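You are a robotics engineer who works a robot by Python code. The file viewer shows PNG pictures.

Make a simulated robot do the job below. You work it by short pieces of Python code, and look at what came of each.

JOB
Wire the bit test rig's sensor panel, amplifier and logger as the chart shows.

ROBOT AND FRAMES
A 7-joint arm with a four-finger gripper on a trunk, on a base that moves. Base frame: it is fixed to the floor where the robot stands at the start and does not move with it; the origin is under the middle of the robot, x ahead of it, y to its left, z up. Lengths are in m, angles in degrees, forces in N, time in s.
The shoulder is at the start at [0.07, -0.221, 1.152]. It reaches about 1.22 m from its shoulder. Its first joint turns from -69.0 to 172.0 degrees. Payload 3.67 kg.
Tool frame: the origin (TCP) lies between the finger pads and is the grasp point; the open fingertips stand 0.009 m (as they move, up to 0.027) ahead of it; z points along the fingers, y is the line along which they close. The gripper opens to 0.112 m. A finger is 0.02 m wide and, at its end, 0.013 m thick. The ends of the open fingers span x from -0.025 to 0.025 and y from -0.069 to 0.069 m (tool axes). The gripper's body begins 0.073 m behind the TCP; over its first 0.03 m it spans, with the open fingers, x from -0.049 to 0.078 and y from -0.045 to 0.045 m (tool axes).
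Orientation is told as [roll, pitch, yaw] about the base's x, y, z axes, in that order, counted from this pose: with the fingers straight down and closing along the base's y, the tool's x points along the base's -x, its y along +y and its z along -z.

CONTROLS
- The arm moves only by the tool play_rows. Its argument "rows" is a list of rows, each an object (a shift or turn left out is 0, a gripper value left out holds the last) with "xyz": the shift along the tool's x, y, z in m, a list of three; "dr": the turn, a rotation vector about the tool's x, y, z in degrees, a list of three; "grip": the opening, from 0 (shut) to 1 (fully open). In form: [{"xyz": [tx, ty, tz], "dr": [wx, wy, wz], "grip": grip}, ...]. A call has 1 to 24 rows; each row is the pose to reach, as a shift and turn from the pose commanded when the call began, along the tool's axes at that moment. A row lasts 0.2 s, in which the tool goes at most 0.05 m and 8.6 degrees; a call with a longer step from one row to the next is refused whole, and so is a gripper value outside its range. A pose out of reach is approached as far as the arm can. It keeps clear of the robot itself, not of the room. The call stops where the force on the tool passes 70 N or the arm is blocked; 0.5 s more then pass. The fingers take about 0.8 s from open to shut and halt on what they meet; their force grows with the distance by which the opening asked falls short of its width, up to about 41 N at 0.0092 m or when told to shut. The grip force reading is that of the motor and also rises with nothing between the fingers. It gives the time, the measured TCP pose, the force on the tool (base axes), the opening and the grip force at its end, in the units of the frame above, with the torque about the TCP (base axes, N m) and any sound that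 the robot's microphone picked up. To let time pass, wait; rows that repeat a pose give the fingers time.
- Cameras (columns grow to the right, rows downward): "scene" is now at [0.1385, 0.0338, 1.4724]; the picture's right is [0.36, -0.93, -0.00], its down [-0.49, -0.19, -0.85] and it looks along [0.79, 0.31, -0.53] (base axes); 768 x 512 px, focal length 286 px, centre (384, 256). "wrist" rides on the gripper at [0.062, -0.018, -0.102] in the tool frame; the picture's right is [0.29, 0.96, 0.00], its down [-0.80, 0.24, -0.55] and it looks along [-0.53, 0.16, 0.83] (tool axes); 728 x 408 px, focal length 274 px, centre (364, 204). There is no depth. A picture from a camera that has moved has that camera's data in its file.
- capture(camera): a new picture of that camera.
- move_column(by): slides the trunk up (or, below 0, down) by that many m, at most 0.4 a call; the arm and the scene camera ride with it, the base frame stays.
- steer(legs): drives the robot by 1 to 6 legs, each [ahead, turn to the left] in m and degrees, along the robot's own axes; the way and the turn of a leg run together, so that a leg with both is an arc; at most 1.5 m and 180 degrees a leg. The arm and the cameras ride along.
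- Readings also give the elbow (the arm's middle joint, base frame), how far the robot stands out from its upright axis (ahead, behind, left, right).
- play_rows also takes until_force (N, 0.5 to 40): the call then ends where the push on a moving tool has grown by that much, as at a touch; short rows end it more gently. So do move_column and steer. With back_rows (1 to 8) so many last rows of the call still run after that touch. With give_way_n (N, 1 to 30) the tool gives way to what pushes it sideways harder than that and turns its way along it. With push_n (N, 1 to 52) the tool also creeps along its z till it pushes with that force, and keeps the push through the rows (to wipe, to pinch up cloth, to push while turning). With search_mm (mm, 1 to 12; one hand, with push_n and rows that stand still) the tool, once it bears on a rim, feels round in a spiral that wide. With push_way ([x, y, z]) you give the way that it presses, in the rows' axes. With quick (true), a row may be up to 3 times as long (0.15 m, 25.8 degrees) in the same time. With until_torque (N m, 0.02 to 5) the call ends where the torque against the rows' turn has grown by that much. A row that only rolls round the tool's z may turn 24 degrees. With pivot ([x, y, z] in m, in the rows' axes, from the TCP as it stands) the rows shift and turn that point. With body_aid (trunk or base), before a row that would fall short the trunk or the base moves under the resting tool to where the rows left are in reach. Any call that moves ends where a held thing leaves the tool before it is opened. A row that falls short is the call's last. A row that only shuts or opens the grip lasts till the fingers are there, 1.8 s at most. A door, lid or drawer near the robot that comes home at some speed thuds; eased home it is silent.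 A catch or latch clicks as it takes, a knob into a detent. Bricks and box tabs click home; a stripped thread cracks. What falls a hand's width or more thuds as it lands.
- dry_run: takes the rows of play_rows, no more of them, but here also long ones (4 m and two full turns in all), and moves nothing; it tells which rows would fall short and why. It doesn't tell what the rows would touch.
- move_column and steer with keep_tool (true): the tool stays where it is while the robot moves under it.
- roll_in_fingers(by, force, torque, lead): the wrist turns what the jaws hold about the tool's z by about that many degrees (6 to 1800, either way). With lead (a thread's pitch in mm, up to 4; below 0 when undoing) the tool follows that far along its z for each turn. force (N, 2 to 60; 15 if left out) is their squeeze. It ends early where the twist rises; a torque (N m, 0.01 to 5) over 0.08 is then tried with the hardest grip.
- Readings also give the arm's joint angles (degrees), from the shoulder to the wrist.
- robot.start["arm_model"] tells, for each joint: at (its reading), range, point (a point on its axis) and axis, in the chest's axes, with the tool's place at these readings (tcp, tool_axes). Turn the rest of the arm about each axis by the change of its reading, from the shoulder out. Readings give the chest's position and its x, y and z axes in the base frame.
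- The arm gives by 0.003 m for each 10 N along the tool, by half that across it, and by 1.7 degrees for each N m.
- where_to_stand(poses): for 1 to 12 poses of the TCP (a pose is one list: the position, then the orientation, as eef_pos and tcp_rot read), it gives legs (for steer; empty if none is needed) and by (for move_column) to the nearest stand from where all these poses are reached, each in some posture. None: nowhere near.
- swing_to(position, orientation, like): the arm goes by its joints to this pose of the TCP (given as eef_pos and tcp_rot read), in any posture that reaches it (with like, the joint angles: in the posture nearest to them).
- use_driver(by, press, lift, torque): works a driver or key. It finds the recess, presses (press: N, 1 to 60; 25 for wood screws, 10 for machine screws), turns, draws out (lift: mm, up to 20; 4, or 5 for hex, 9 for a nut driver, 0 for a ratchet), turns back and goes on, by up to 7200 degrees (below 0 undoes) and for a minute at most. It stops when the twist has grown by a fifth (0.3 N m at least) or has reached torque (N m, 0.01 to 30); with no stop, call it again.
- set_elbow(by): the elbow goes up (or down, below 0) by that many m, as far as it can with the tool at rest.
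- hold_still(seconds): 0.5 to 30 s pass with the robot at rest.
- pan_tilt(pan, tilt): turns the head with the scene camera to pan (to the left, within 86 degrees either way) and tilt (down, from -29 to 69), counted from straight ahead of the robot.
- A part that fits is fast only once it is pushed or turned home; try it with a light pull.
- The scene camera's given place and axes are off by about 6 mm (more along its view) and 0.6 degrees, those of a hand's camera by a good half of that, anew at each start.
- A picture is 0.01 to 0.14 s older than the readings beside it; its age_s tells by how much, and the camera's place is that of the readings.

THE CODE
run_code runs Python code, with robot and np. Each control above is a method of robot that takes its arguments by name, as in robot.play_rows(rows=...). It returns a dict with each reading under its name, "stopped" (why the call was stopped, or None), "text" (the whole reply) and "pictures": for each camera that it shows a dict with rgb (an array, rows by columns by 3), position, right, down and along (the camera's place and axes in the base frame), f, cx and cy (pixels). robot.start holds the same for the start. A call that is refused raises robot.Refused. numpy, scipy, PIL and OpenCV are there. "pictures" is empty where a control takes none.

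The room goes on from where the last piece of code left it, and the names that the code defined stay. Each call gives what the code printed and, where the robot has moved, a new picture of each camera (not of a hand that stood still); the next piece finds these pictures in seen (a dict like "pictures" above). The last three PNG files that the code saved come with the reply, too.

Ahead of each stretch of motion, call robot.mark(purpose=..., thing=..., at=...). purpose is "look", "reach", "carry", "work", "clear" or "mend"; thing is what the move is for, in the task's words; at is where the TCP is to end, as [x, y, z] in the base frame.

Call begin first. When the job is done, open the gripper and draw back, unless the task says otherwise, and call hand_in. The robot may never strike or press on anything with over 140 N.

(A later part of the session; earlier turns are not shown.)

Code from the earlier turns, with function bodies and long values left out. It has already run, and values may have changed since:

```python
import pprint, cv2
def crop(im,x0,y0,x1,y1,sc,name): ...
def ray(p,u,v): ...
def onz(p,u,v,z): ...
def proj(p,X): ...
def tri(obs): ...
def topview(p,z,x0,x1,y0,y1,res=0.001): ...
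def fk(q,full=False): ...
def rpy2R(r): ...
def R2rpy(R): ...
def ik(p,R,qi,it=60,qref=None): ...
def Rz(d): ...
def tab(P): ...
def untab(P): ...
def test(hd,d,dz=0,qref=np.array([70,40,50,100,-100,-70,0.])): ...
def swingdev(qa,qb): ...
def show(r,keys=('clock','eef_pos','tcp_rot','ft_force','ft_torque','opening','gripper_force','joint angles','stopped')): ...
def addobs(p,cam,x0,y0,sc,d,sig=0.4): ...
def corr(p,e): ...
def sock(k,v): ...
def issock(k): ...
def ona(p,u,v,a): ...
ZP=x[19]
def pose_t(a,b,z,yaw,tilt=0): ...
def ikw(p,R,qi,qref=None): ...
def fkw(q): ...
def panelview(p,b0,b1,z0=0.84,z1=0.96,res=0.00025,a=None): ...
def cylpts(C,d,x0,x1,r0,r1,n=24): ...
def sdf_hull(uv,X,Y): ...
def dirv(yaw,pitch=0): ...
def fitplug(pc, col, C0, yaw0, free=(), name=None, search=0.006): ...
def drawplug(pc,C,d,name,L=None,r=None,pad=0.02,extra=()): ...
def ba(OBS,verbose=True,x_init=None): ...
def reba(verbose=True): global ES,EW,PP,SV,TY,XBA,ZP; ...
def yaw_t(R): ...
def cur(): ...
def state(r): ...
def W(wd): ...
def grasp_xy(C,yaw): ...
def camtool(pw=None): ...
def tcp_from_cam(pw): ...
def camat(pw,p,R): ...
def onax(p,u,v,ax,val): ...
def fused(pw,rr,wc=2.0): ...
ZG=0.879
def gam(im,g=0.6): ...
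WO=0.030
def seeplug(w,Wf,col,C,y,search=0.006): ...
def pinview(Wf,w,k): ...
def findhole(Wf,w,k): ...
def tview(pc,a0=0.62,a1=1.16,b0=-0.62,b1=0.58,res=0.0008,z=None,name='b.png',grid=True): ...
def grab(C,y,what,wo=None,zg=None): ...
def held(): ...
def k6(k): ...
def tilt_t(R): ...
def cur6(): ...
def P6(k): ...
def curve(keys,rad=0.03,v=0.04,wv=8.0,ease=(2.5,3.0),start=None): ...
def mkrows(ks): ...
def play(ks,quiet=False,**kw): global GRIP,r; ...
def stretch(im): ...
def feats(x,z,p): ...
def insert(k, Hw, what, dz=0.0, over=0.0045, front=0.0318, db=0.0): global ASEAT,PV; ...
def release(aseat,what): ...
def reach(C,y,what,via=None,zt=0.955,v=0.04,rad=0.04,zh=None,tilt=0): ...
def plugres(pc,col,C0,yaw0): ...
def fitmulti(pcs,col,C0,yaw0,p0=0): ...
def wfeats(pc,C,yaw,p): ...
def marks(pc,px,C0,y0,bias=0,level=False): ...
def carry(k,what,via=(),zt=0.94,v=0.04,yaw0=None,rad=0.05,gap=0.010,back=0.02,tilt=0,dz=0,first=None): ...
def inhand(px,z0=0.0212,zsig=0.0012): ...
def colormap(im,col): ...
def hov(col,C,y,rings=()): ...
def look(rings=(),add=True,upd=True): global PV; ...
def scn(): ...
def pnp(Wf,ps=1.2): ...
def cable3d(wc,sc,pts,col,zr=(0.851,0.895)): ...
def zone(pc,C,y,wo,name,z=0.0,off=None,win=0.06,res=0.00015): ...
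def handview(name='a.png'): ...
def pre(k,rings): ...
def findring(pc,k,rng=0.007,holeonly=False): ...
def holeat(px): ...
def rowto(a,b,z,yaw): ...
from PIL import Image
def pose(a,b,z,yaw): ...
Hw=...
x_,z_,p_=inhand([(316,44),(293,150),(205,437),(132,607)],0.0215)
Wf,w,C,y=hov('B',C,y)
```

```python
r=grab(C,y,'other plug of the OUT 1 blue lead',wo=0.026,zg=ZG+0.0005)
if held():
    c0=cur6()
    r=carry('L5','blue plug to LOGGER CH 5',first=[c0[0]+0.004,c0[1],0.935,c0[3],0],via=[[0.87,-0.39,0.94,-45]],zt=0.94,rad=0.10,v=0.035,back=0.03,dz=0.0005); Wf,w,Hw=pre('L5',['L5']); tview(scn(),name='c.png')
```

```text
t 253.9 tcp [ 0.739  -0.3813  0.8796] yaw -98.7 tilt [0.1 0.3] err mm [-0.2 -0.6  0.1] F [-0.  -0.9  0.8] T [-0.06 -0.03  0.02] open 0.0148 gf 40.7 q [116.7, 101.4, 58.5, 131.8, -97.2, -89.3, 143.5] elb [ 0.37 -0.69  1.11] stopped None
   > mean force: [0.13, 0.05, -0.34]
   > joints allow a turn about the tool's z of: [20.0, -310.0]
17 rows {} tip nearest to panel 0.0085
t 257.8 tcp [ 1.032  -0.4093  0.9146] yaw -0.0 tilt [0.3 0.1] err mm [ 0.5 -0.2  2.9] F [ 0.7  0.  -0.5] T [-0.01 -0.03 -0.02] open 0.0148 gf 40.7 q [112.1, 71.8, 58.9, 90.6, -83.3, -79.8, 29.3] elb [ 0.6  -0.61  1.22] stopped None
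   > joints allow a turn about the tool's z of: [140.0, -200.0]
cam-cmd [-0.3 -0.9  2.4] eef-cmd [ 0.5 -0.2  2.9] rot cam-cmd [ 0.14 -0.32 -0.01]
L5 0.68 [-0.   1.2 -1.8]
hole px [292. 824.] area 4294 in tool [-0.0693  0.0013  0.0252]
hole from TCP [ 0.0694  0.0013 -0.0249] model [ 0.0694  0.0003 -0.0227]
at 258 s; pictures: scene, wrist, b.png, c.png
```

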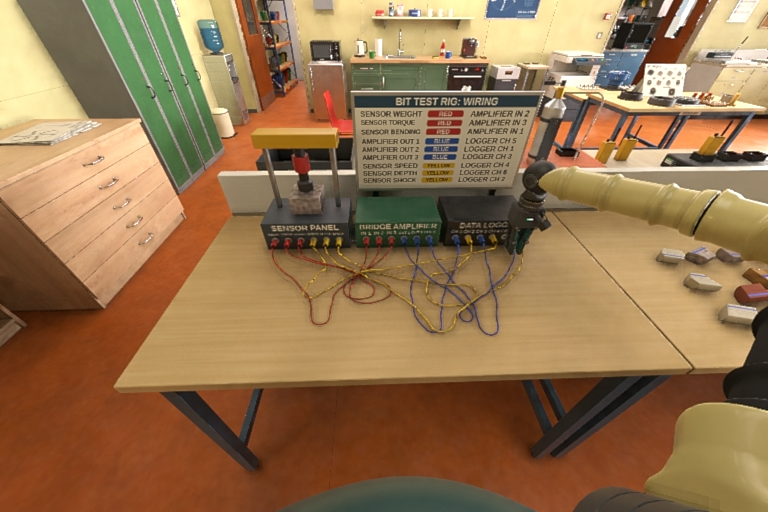

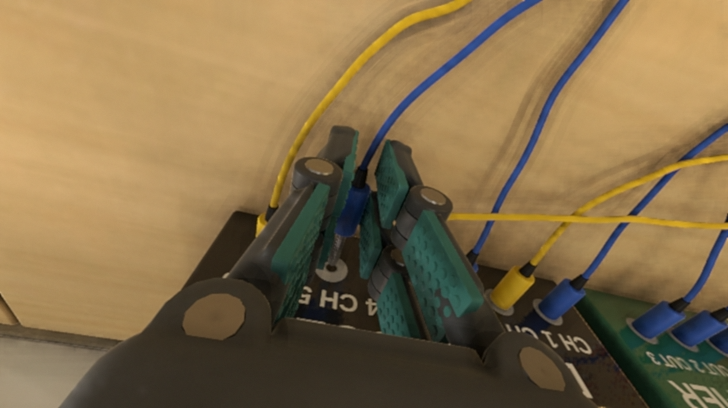

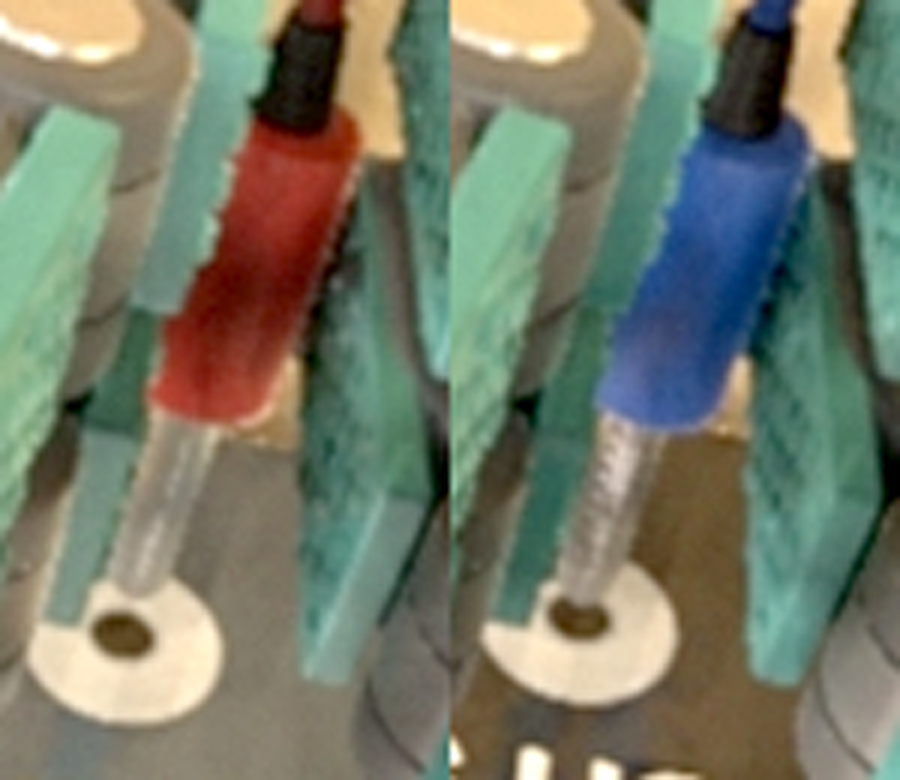

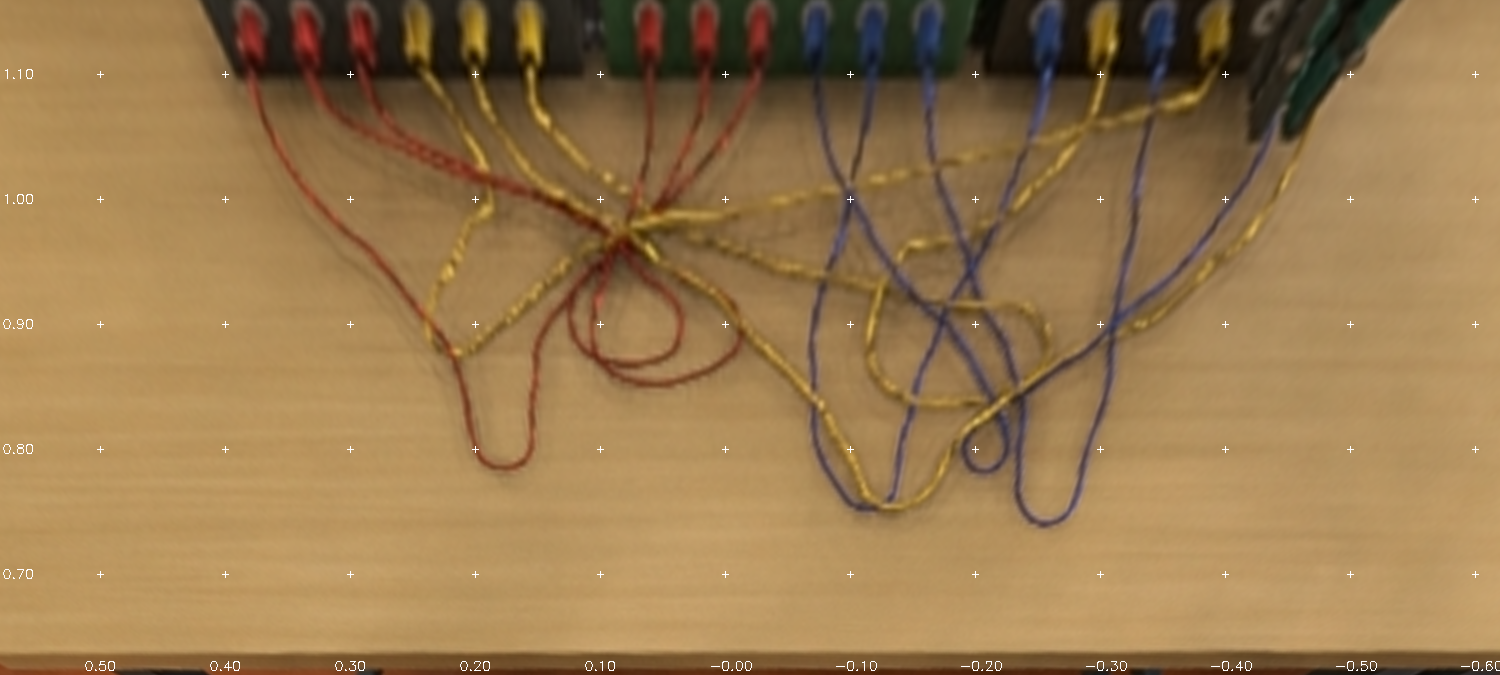

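```python
x_,z_,p_=inhand([(318,28),(296,137),(207,428),(134,603)],0.0215)
print(x_,z_,p_)
if abs(z_-0.0215)<0.003 and -0.020<x_<-0.013:
    r=insert('L5',Hw,'push the blue plug into LOGGER CH 5',dz=float(Hw[2]+z_)+0.0006,front=-x_+0.015,db=-0.0004); tview(scn(),name='b.png')
```

```text
x,z,pitch [-17.3305  21.5715   0.8924] res [-0.3  0.   0.1 -0.4 -0.2  0.5 -0.1 -0.2  0.1] tip -60.325273970110445 20.90174004685098
-0.01733048969217723 0.021571460058488076 0.8924112013427077
t 260.7 tcp [ 1.0695 -0.4088  0.9106] yaw -0.1 tilt [-0.1  0.1] err mm [-3.6 -0.5  0.6] F [-11.3   0.3   1.3] T [-0.    0.15 -0.04] open 0.0148 gf 40.7 q [110.6, 67.3, 58.2, 83.8, -80.5, -78.5, 26.4] elb [ 0.63 -0.58  1.23] stopped None
   > joints allow a turn about the tool's z of: [140.0, -190.0]
   > heard: snap
at 261 s; pictures: scene, wrist, a.png, b.png
```

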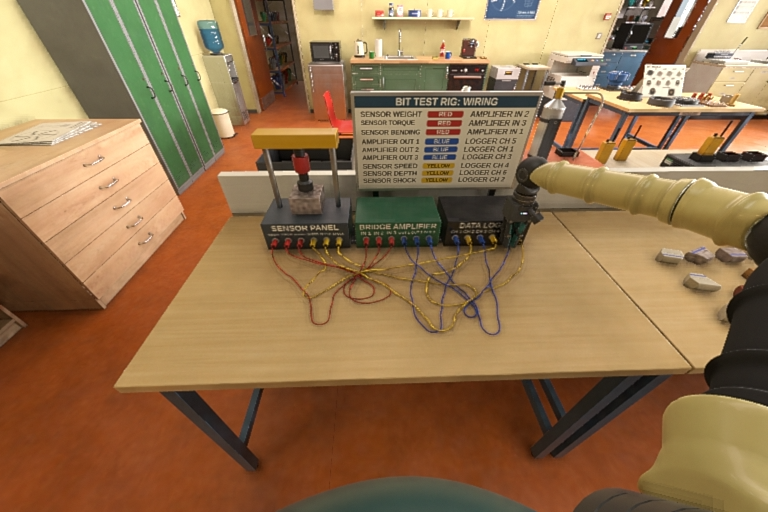

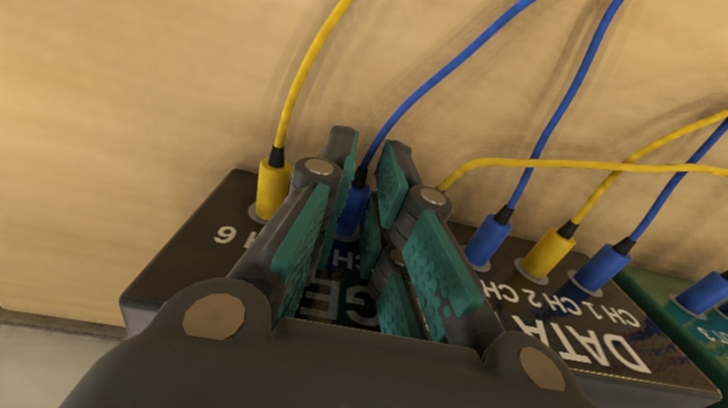

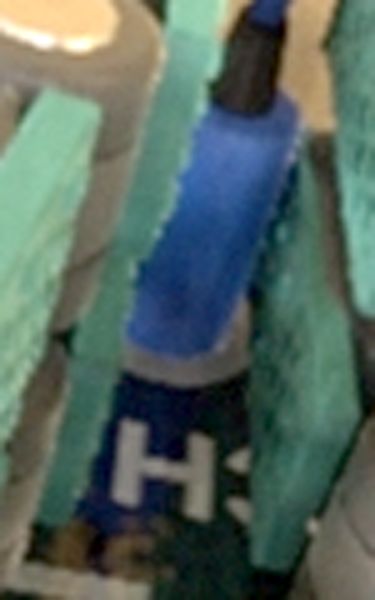

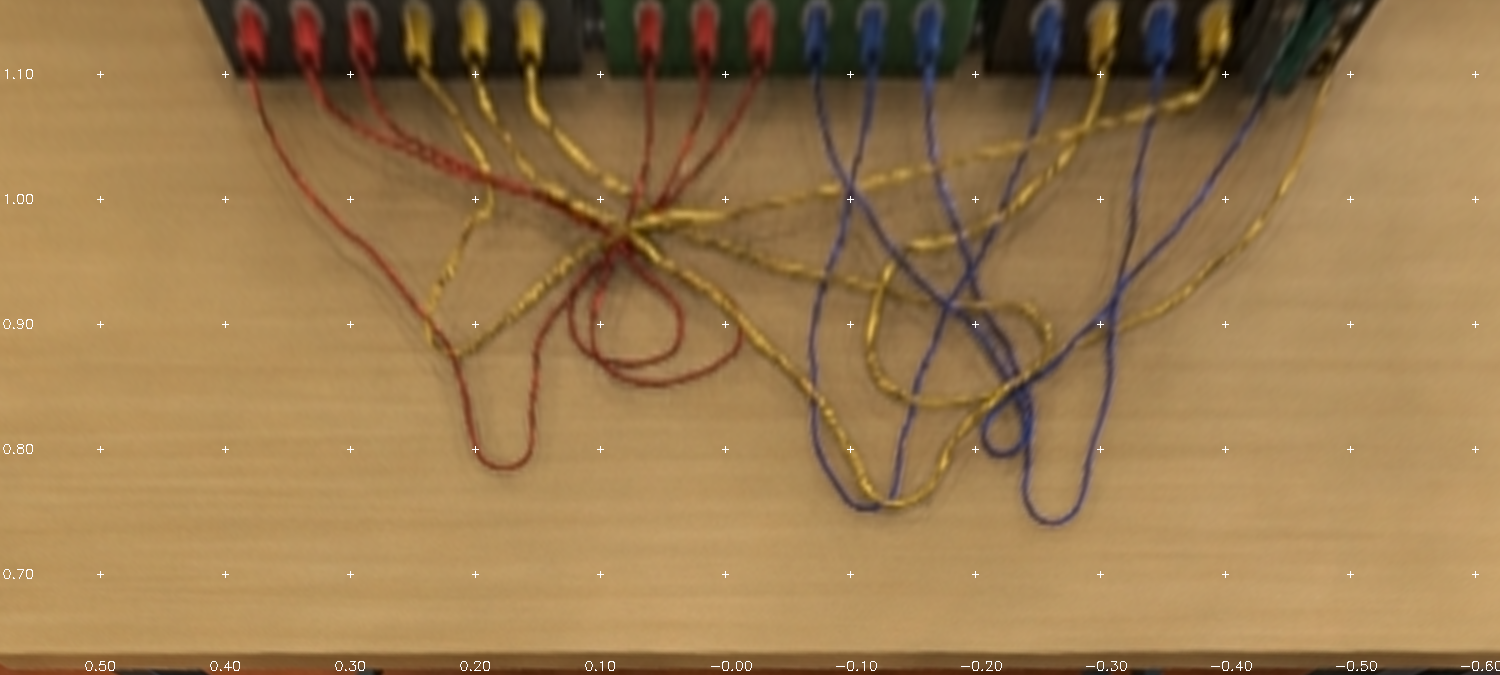

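```python
release(ASEAT-0.0005,'blue plug in LOGGER CH 5')
c0=cur6()
robot.mark(purpose='clear',thing='blue plug in LOGGER CH 5',at=[float(v) for v in untab([0.94,-0.44,1.02])])
r=play(curve([[c0[0]-0.005,c0[1],0.962,0,W(WO)],[1.03,c0[1]-0.005,0.99,0,W(WO)],[0.94,-0.44,1.02,0,1.0]],rad=[0.02,0.03],v=0.035,ease=(2,3)))
pc=scn(); tview(pc,a1=1.2,name='b.png')
Image.fromarray(cv2.resize(pc['rgb'][85:275,245:555],None,fx=5,fy=5,interpolation=cv2.INTER_CUBIC)).save('c.png')
```

```text
t 264.3 tcp [ 0.9398 -0.4399  1.0208] yaw -0.0 tilt [0.2 0.3] err mm [-0.2  0.1  0.8] F [0.3 0.6 0.1] T [-0.03 -0.03 -0.03] open 0.1115 gf 0.0 q [126.7, 83.1, 59.2, 102.5, -84.7, -94.3, 31.5] elb [ 0.51 -0.66  1.2 ] stopped None
   > joints allow a turn about the tool's z of: [140.0, -200.0]
at 264 s; pictures: scene, wrist, b.png, c.png
```

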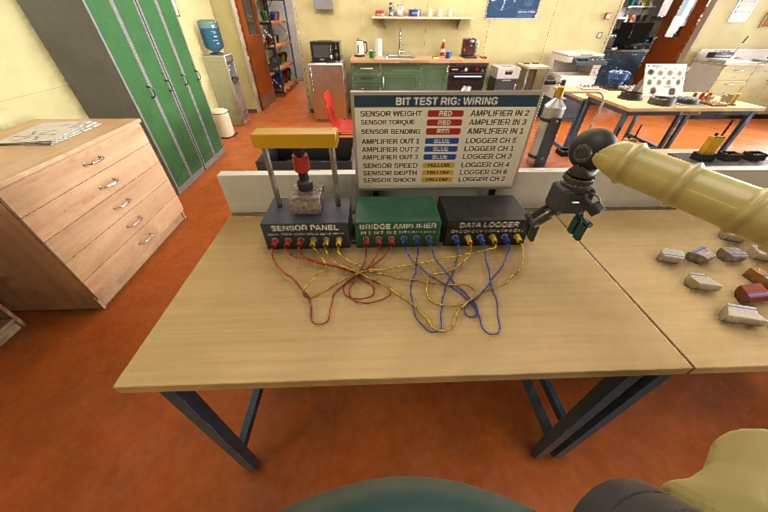

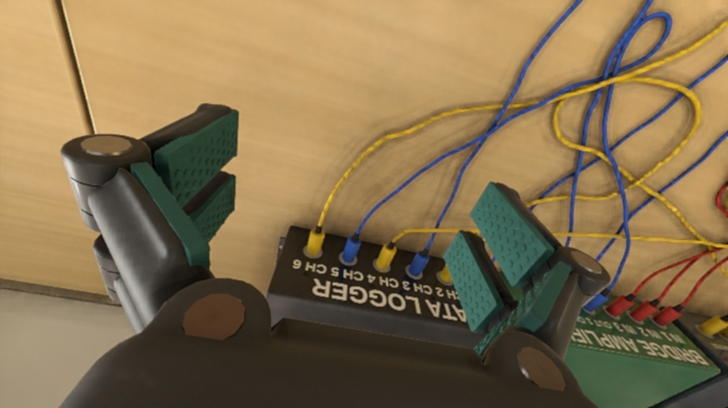

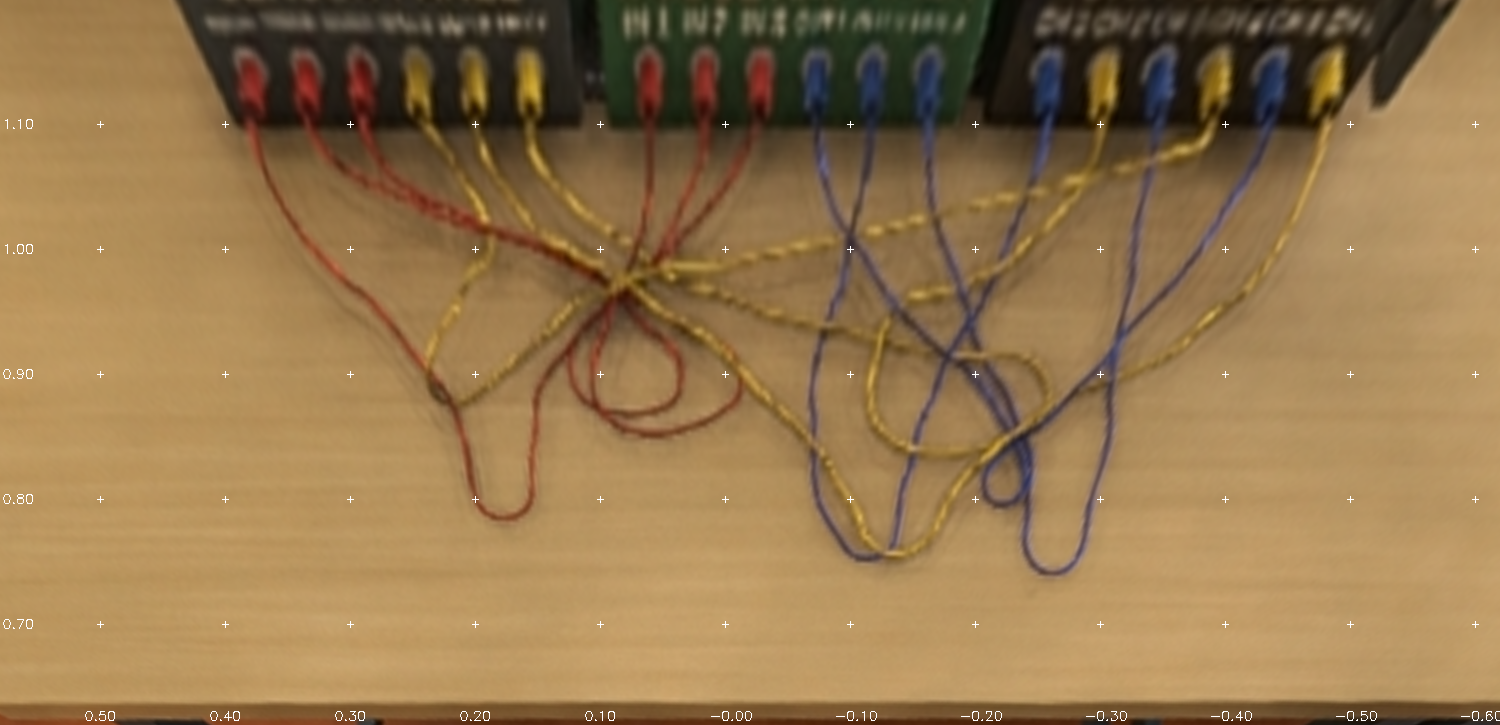

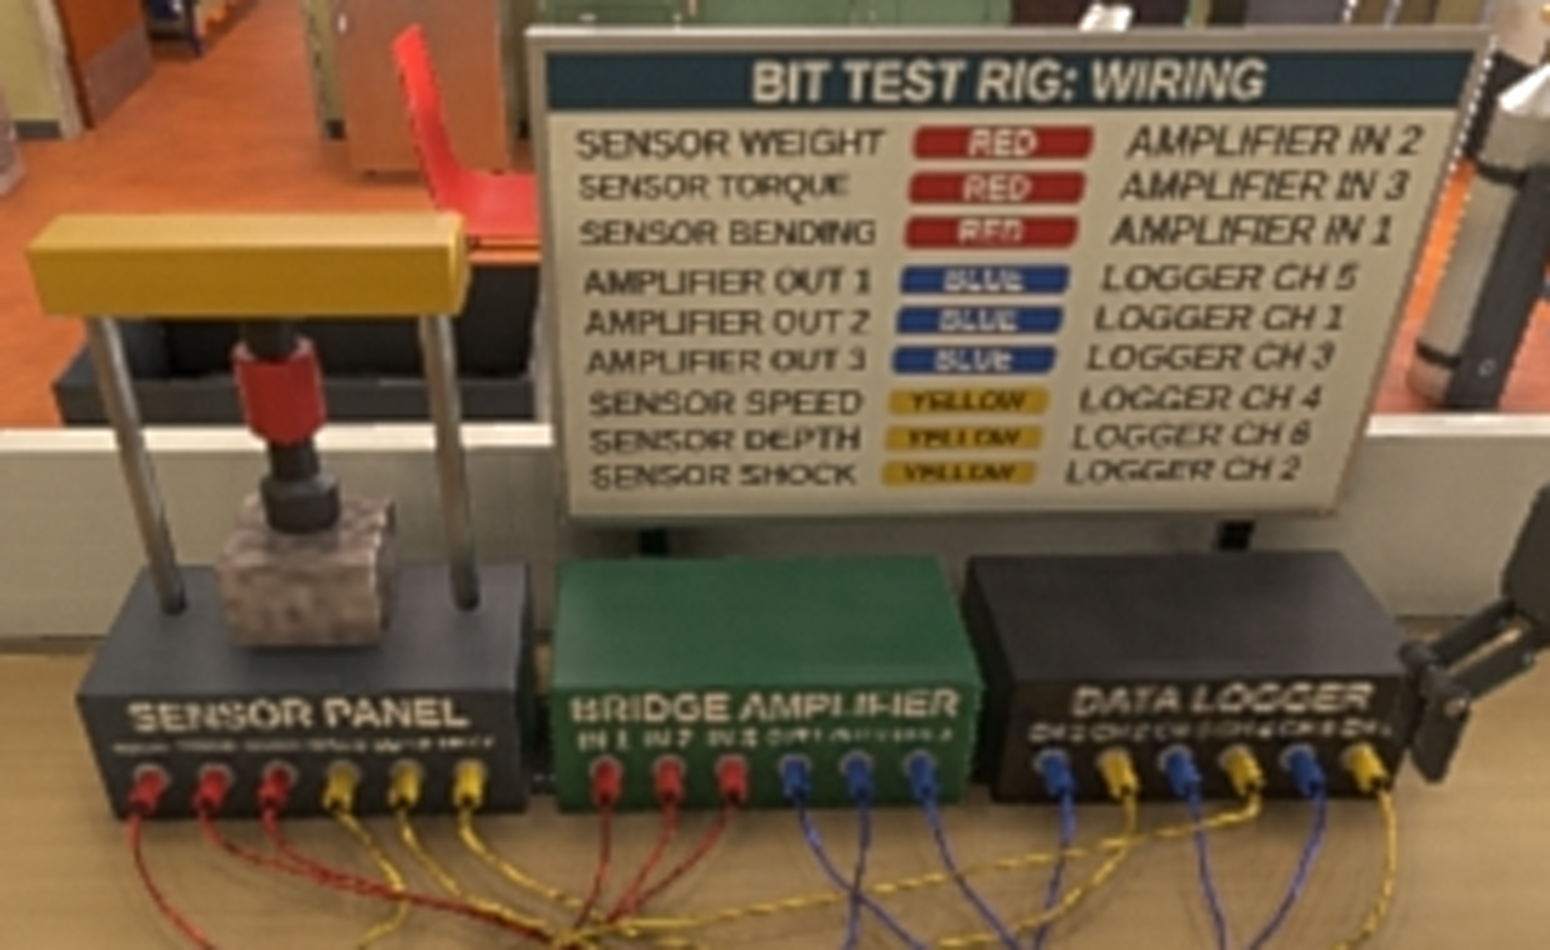

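Request:
hand_in()

```text
Handed in.
```

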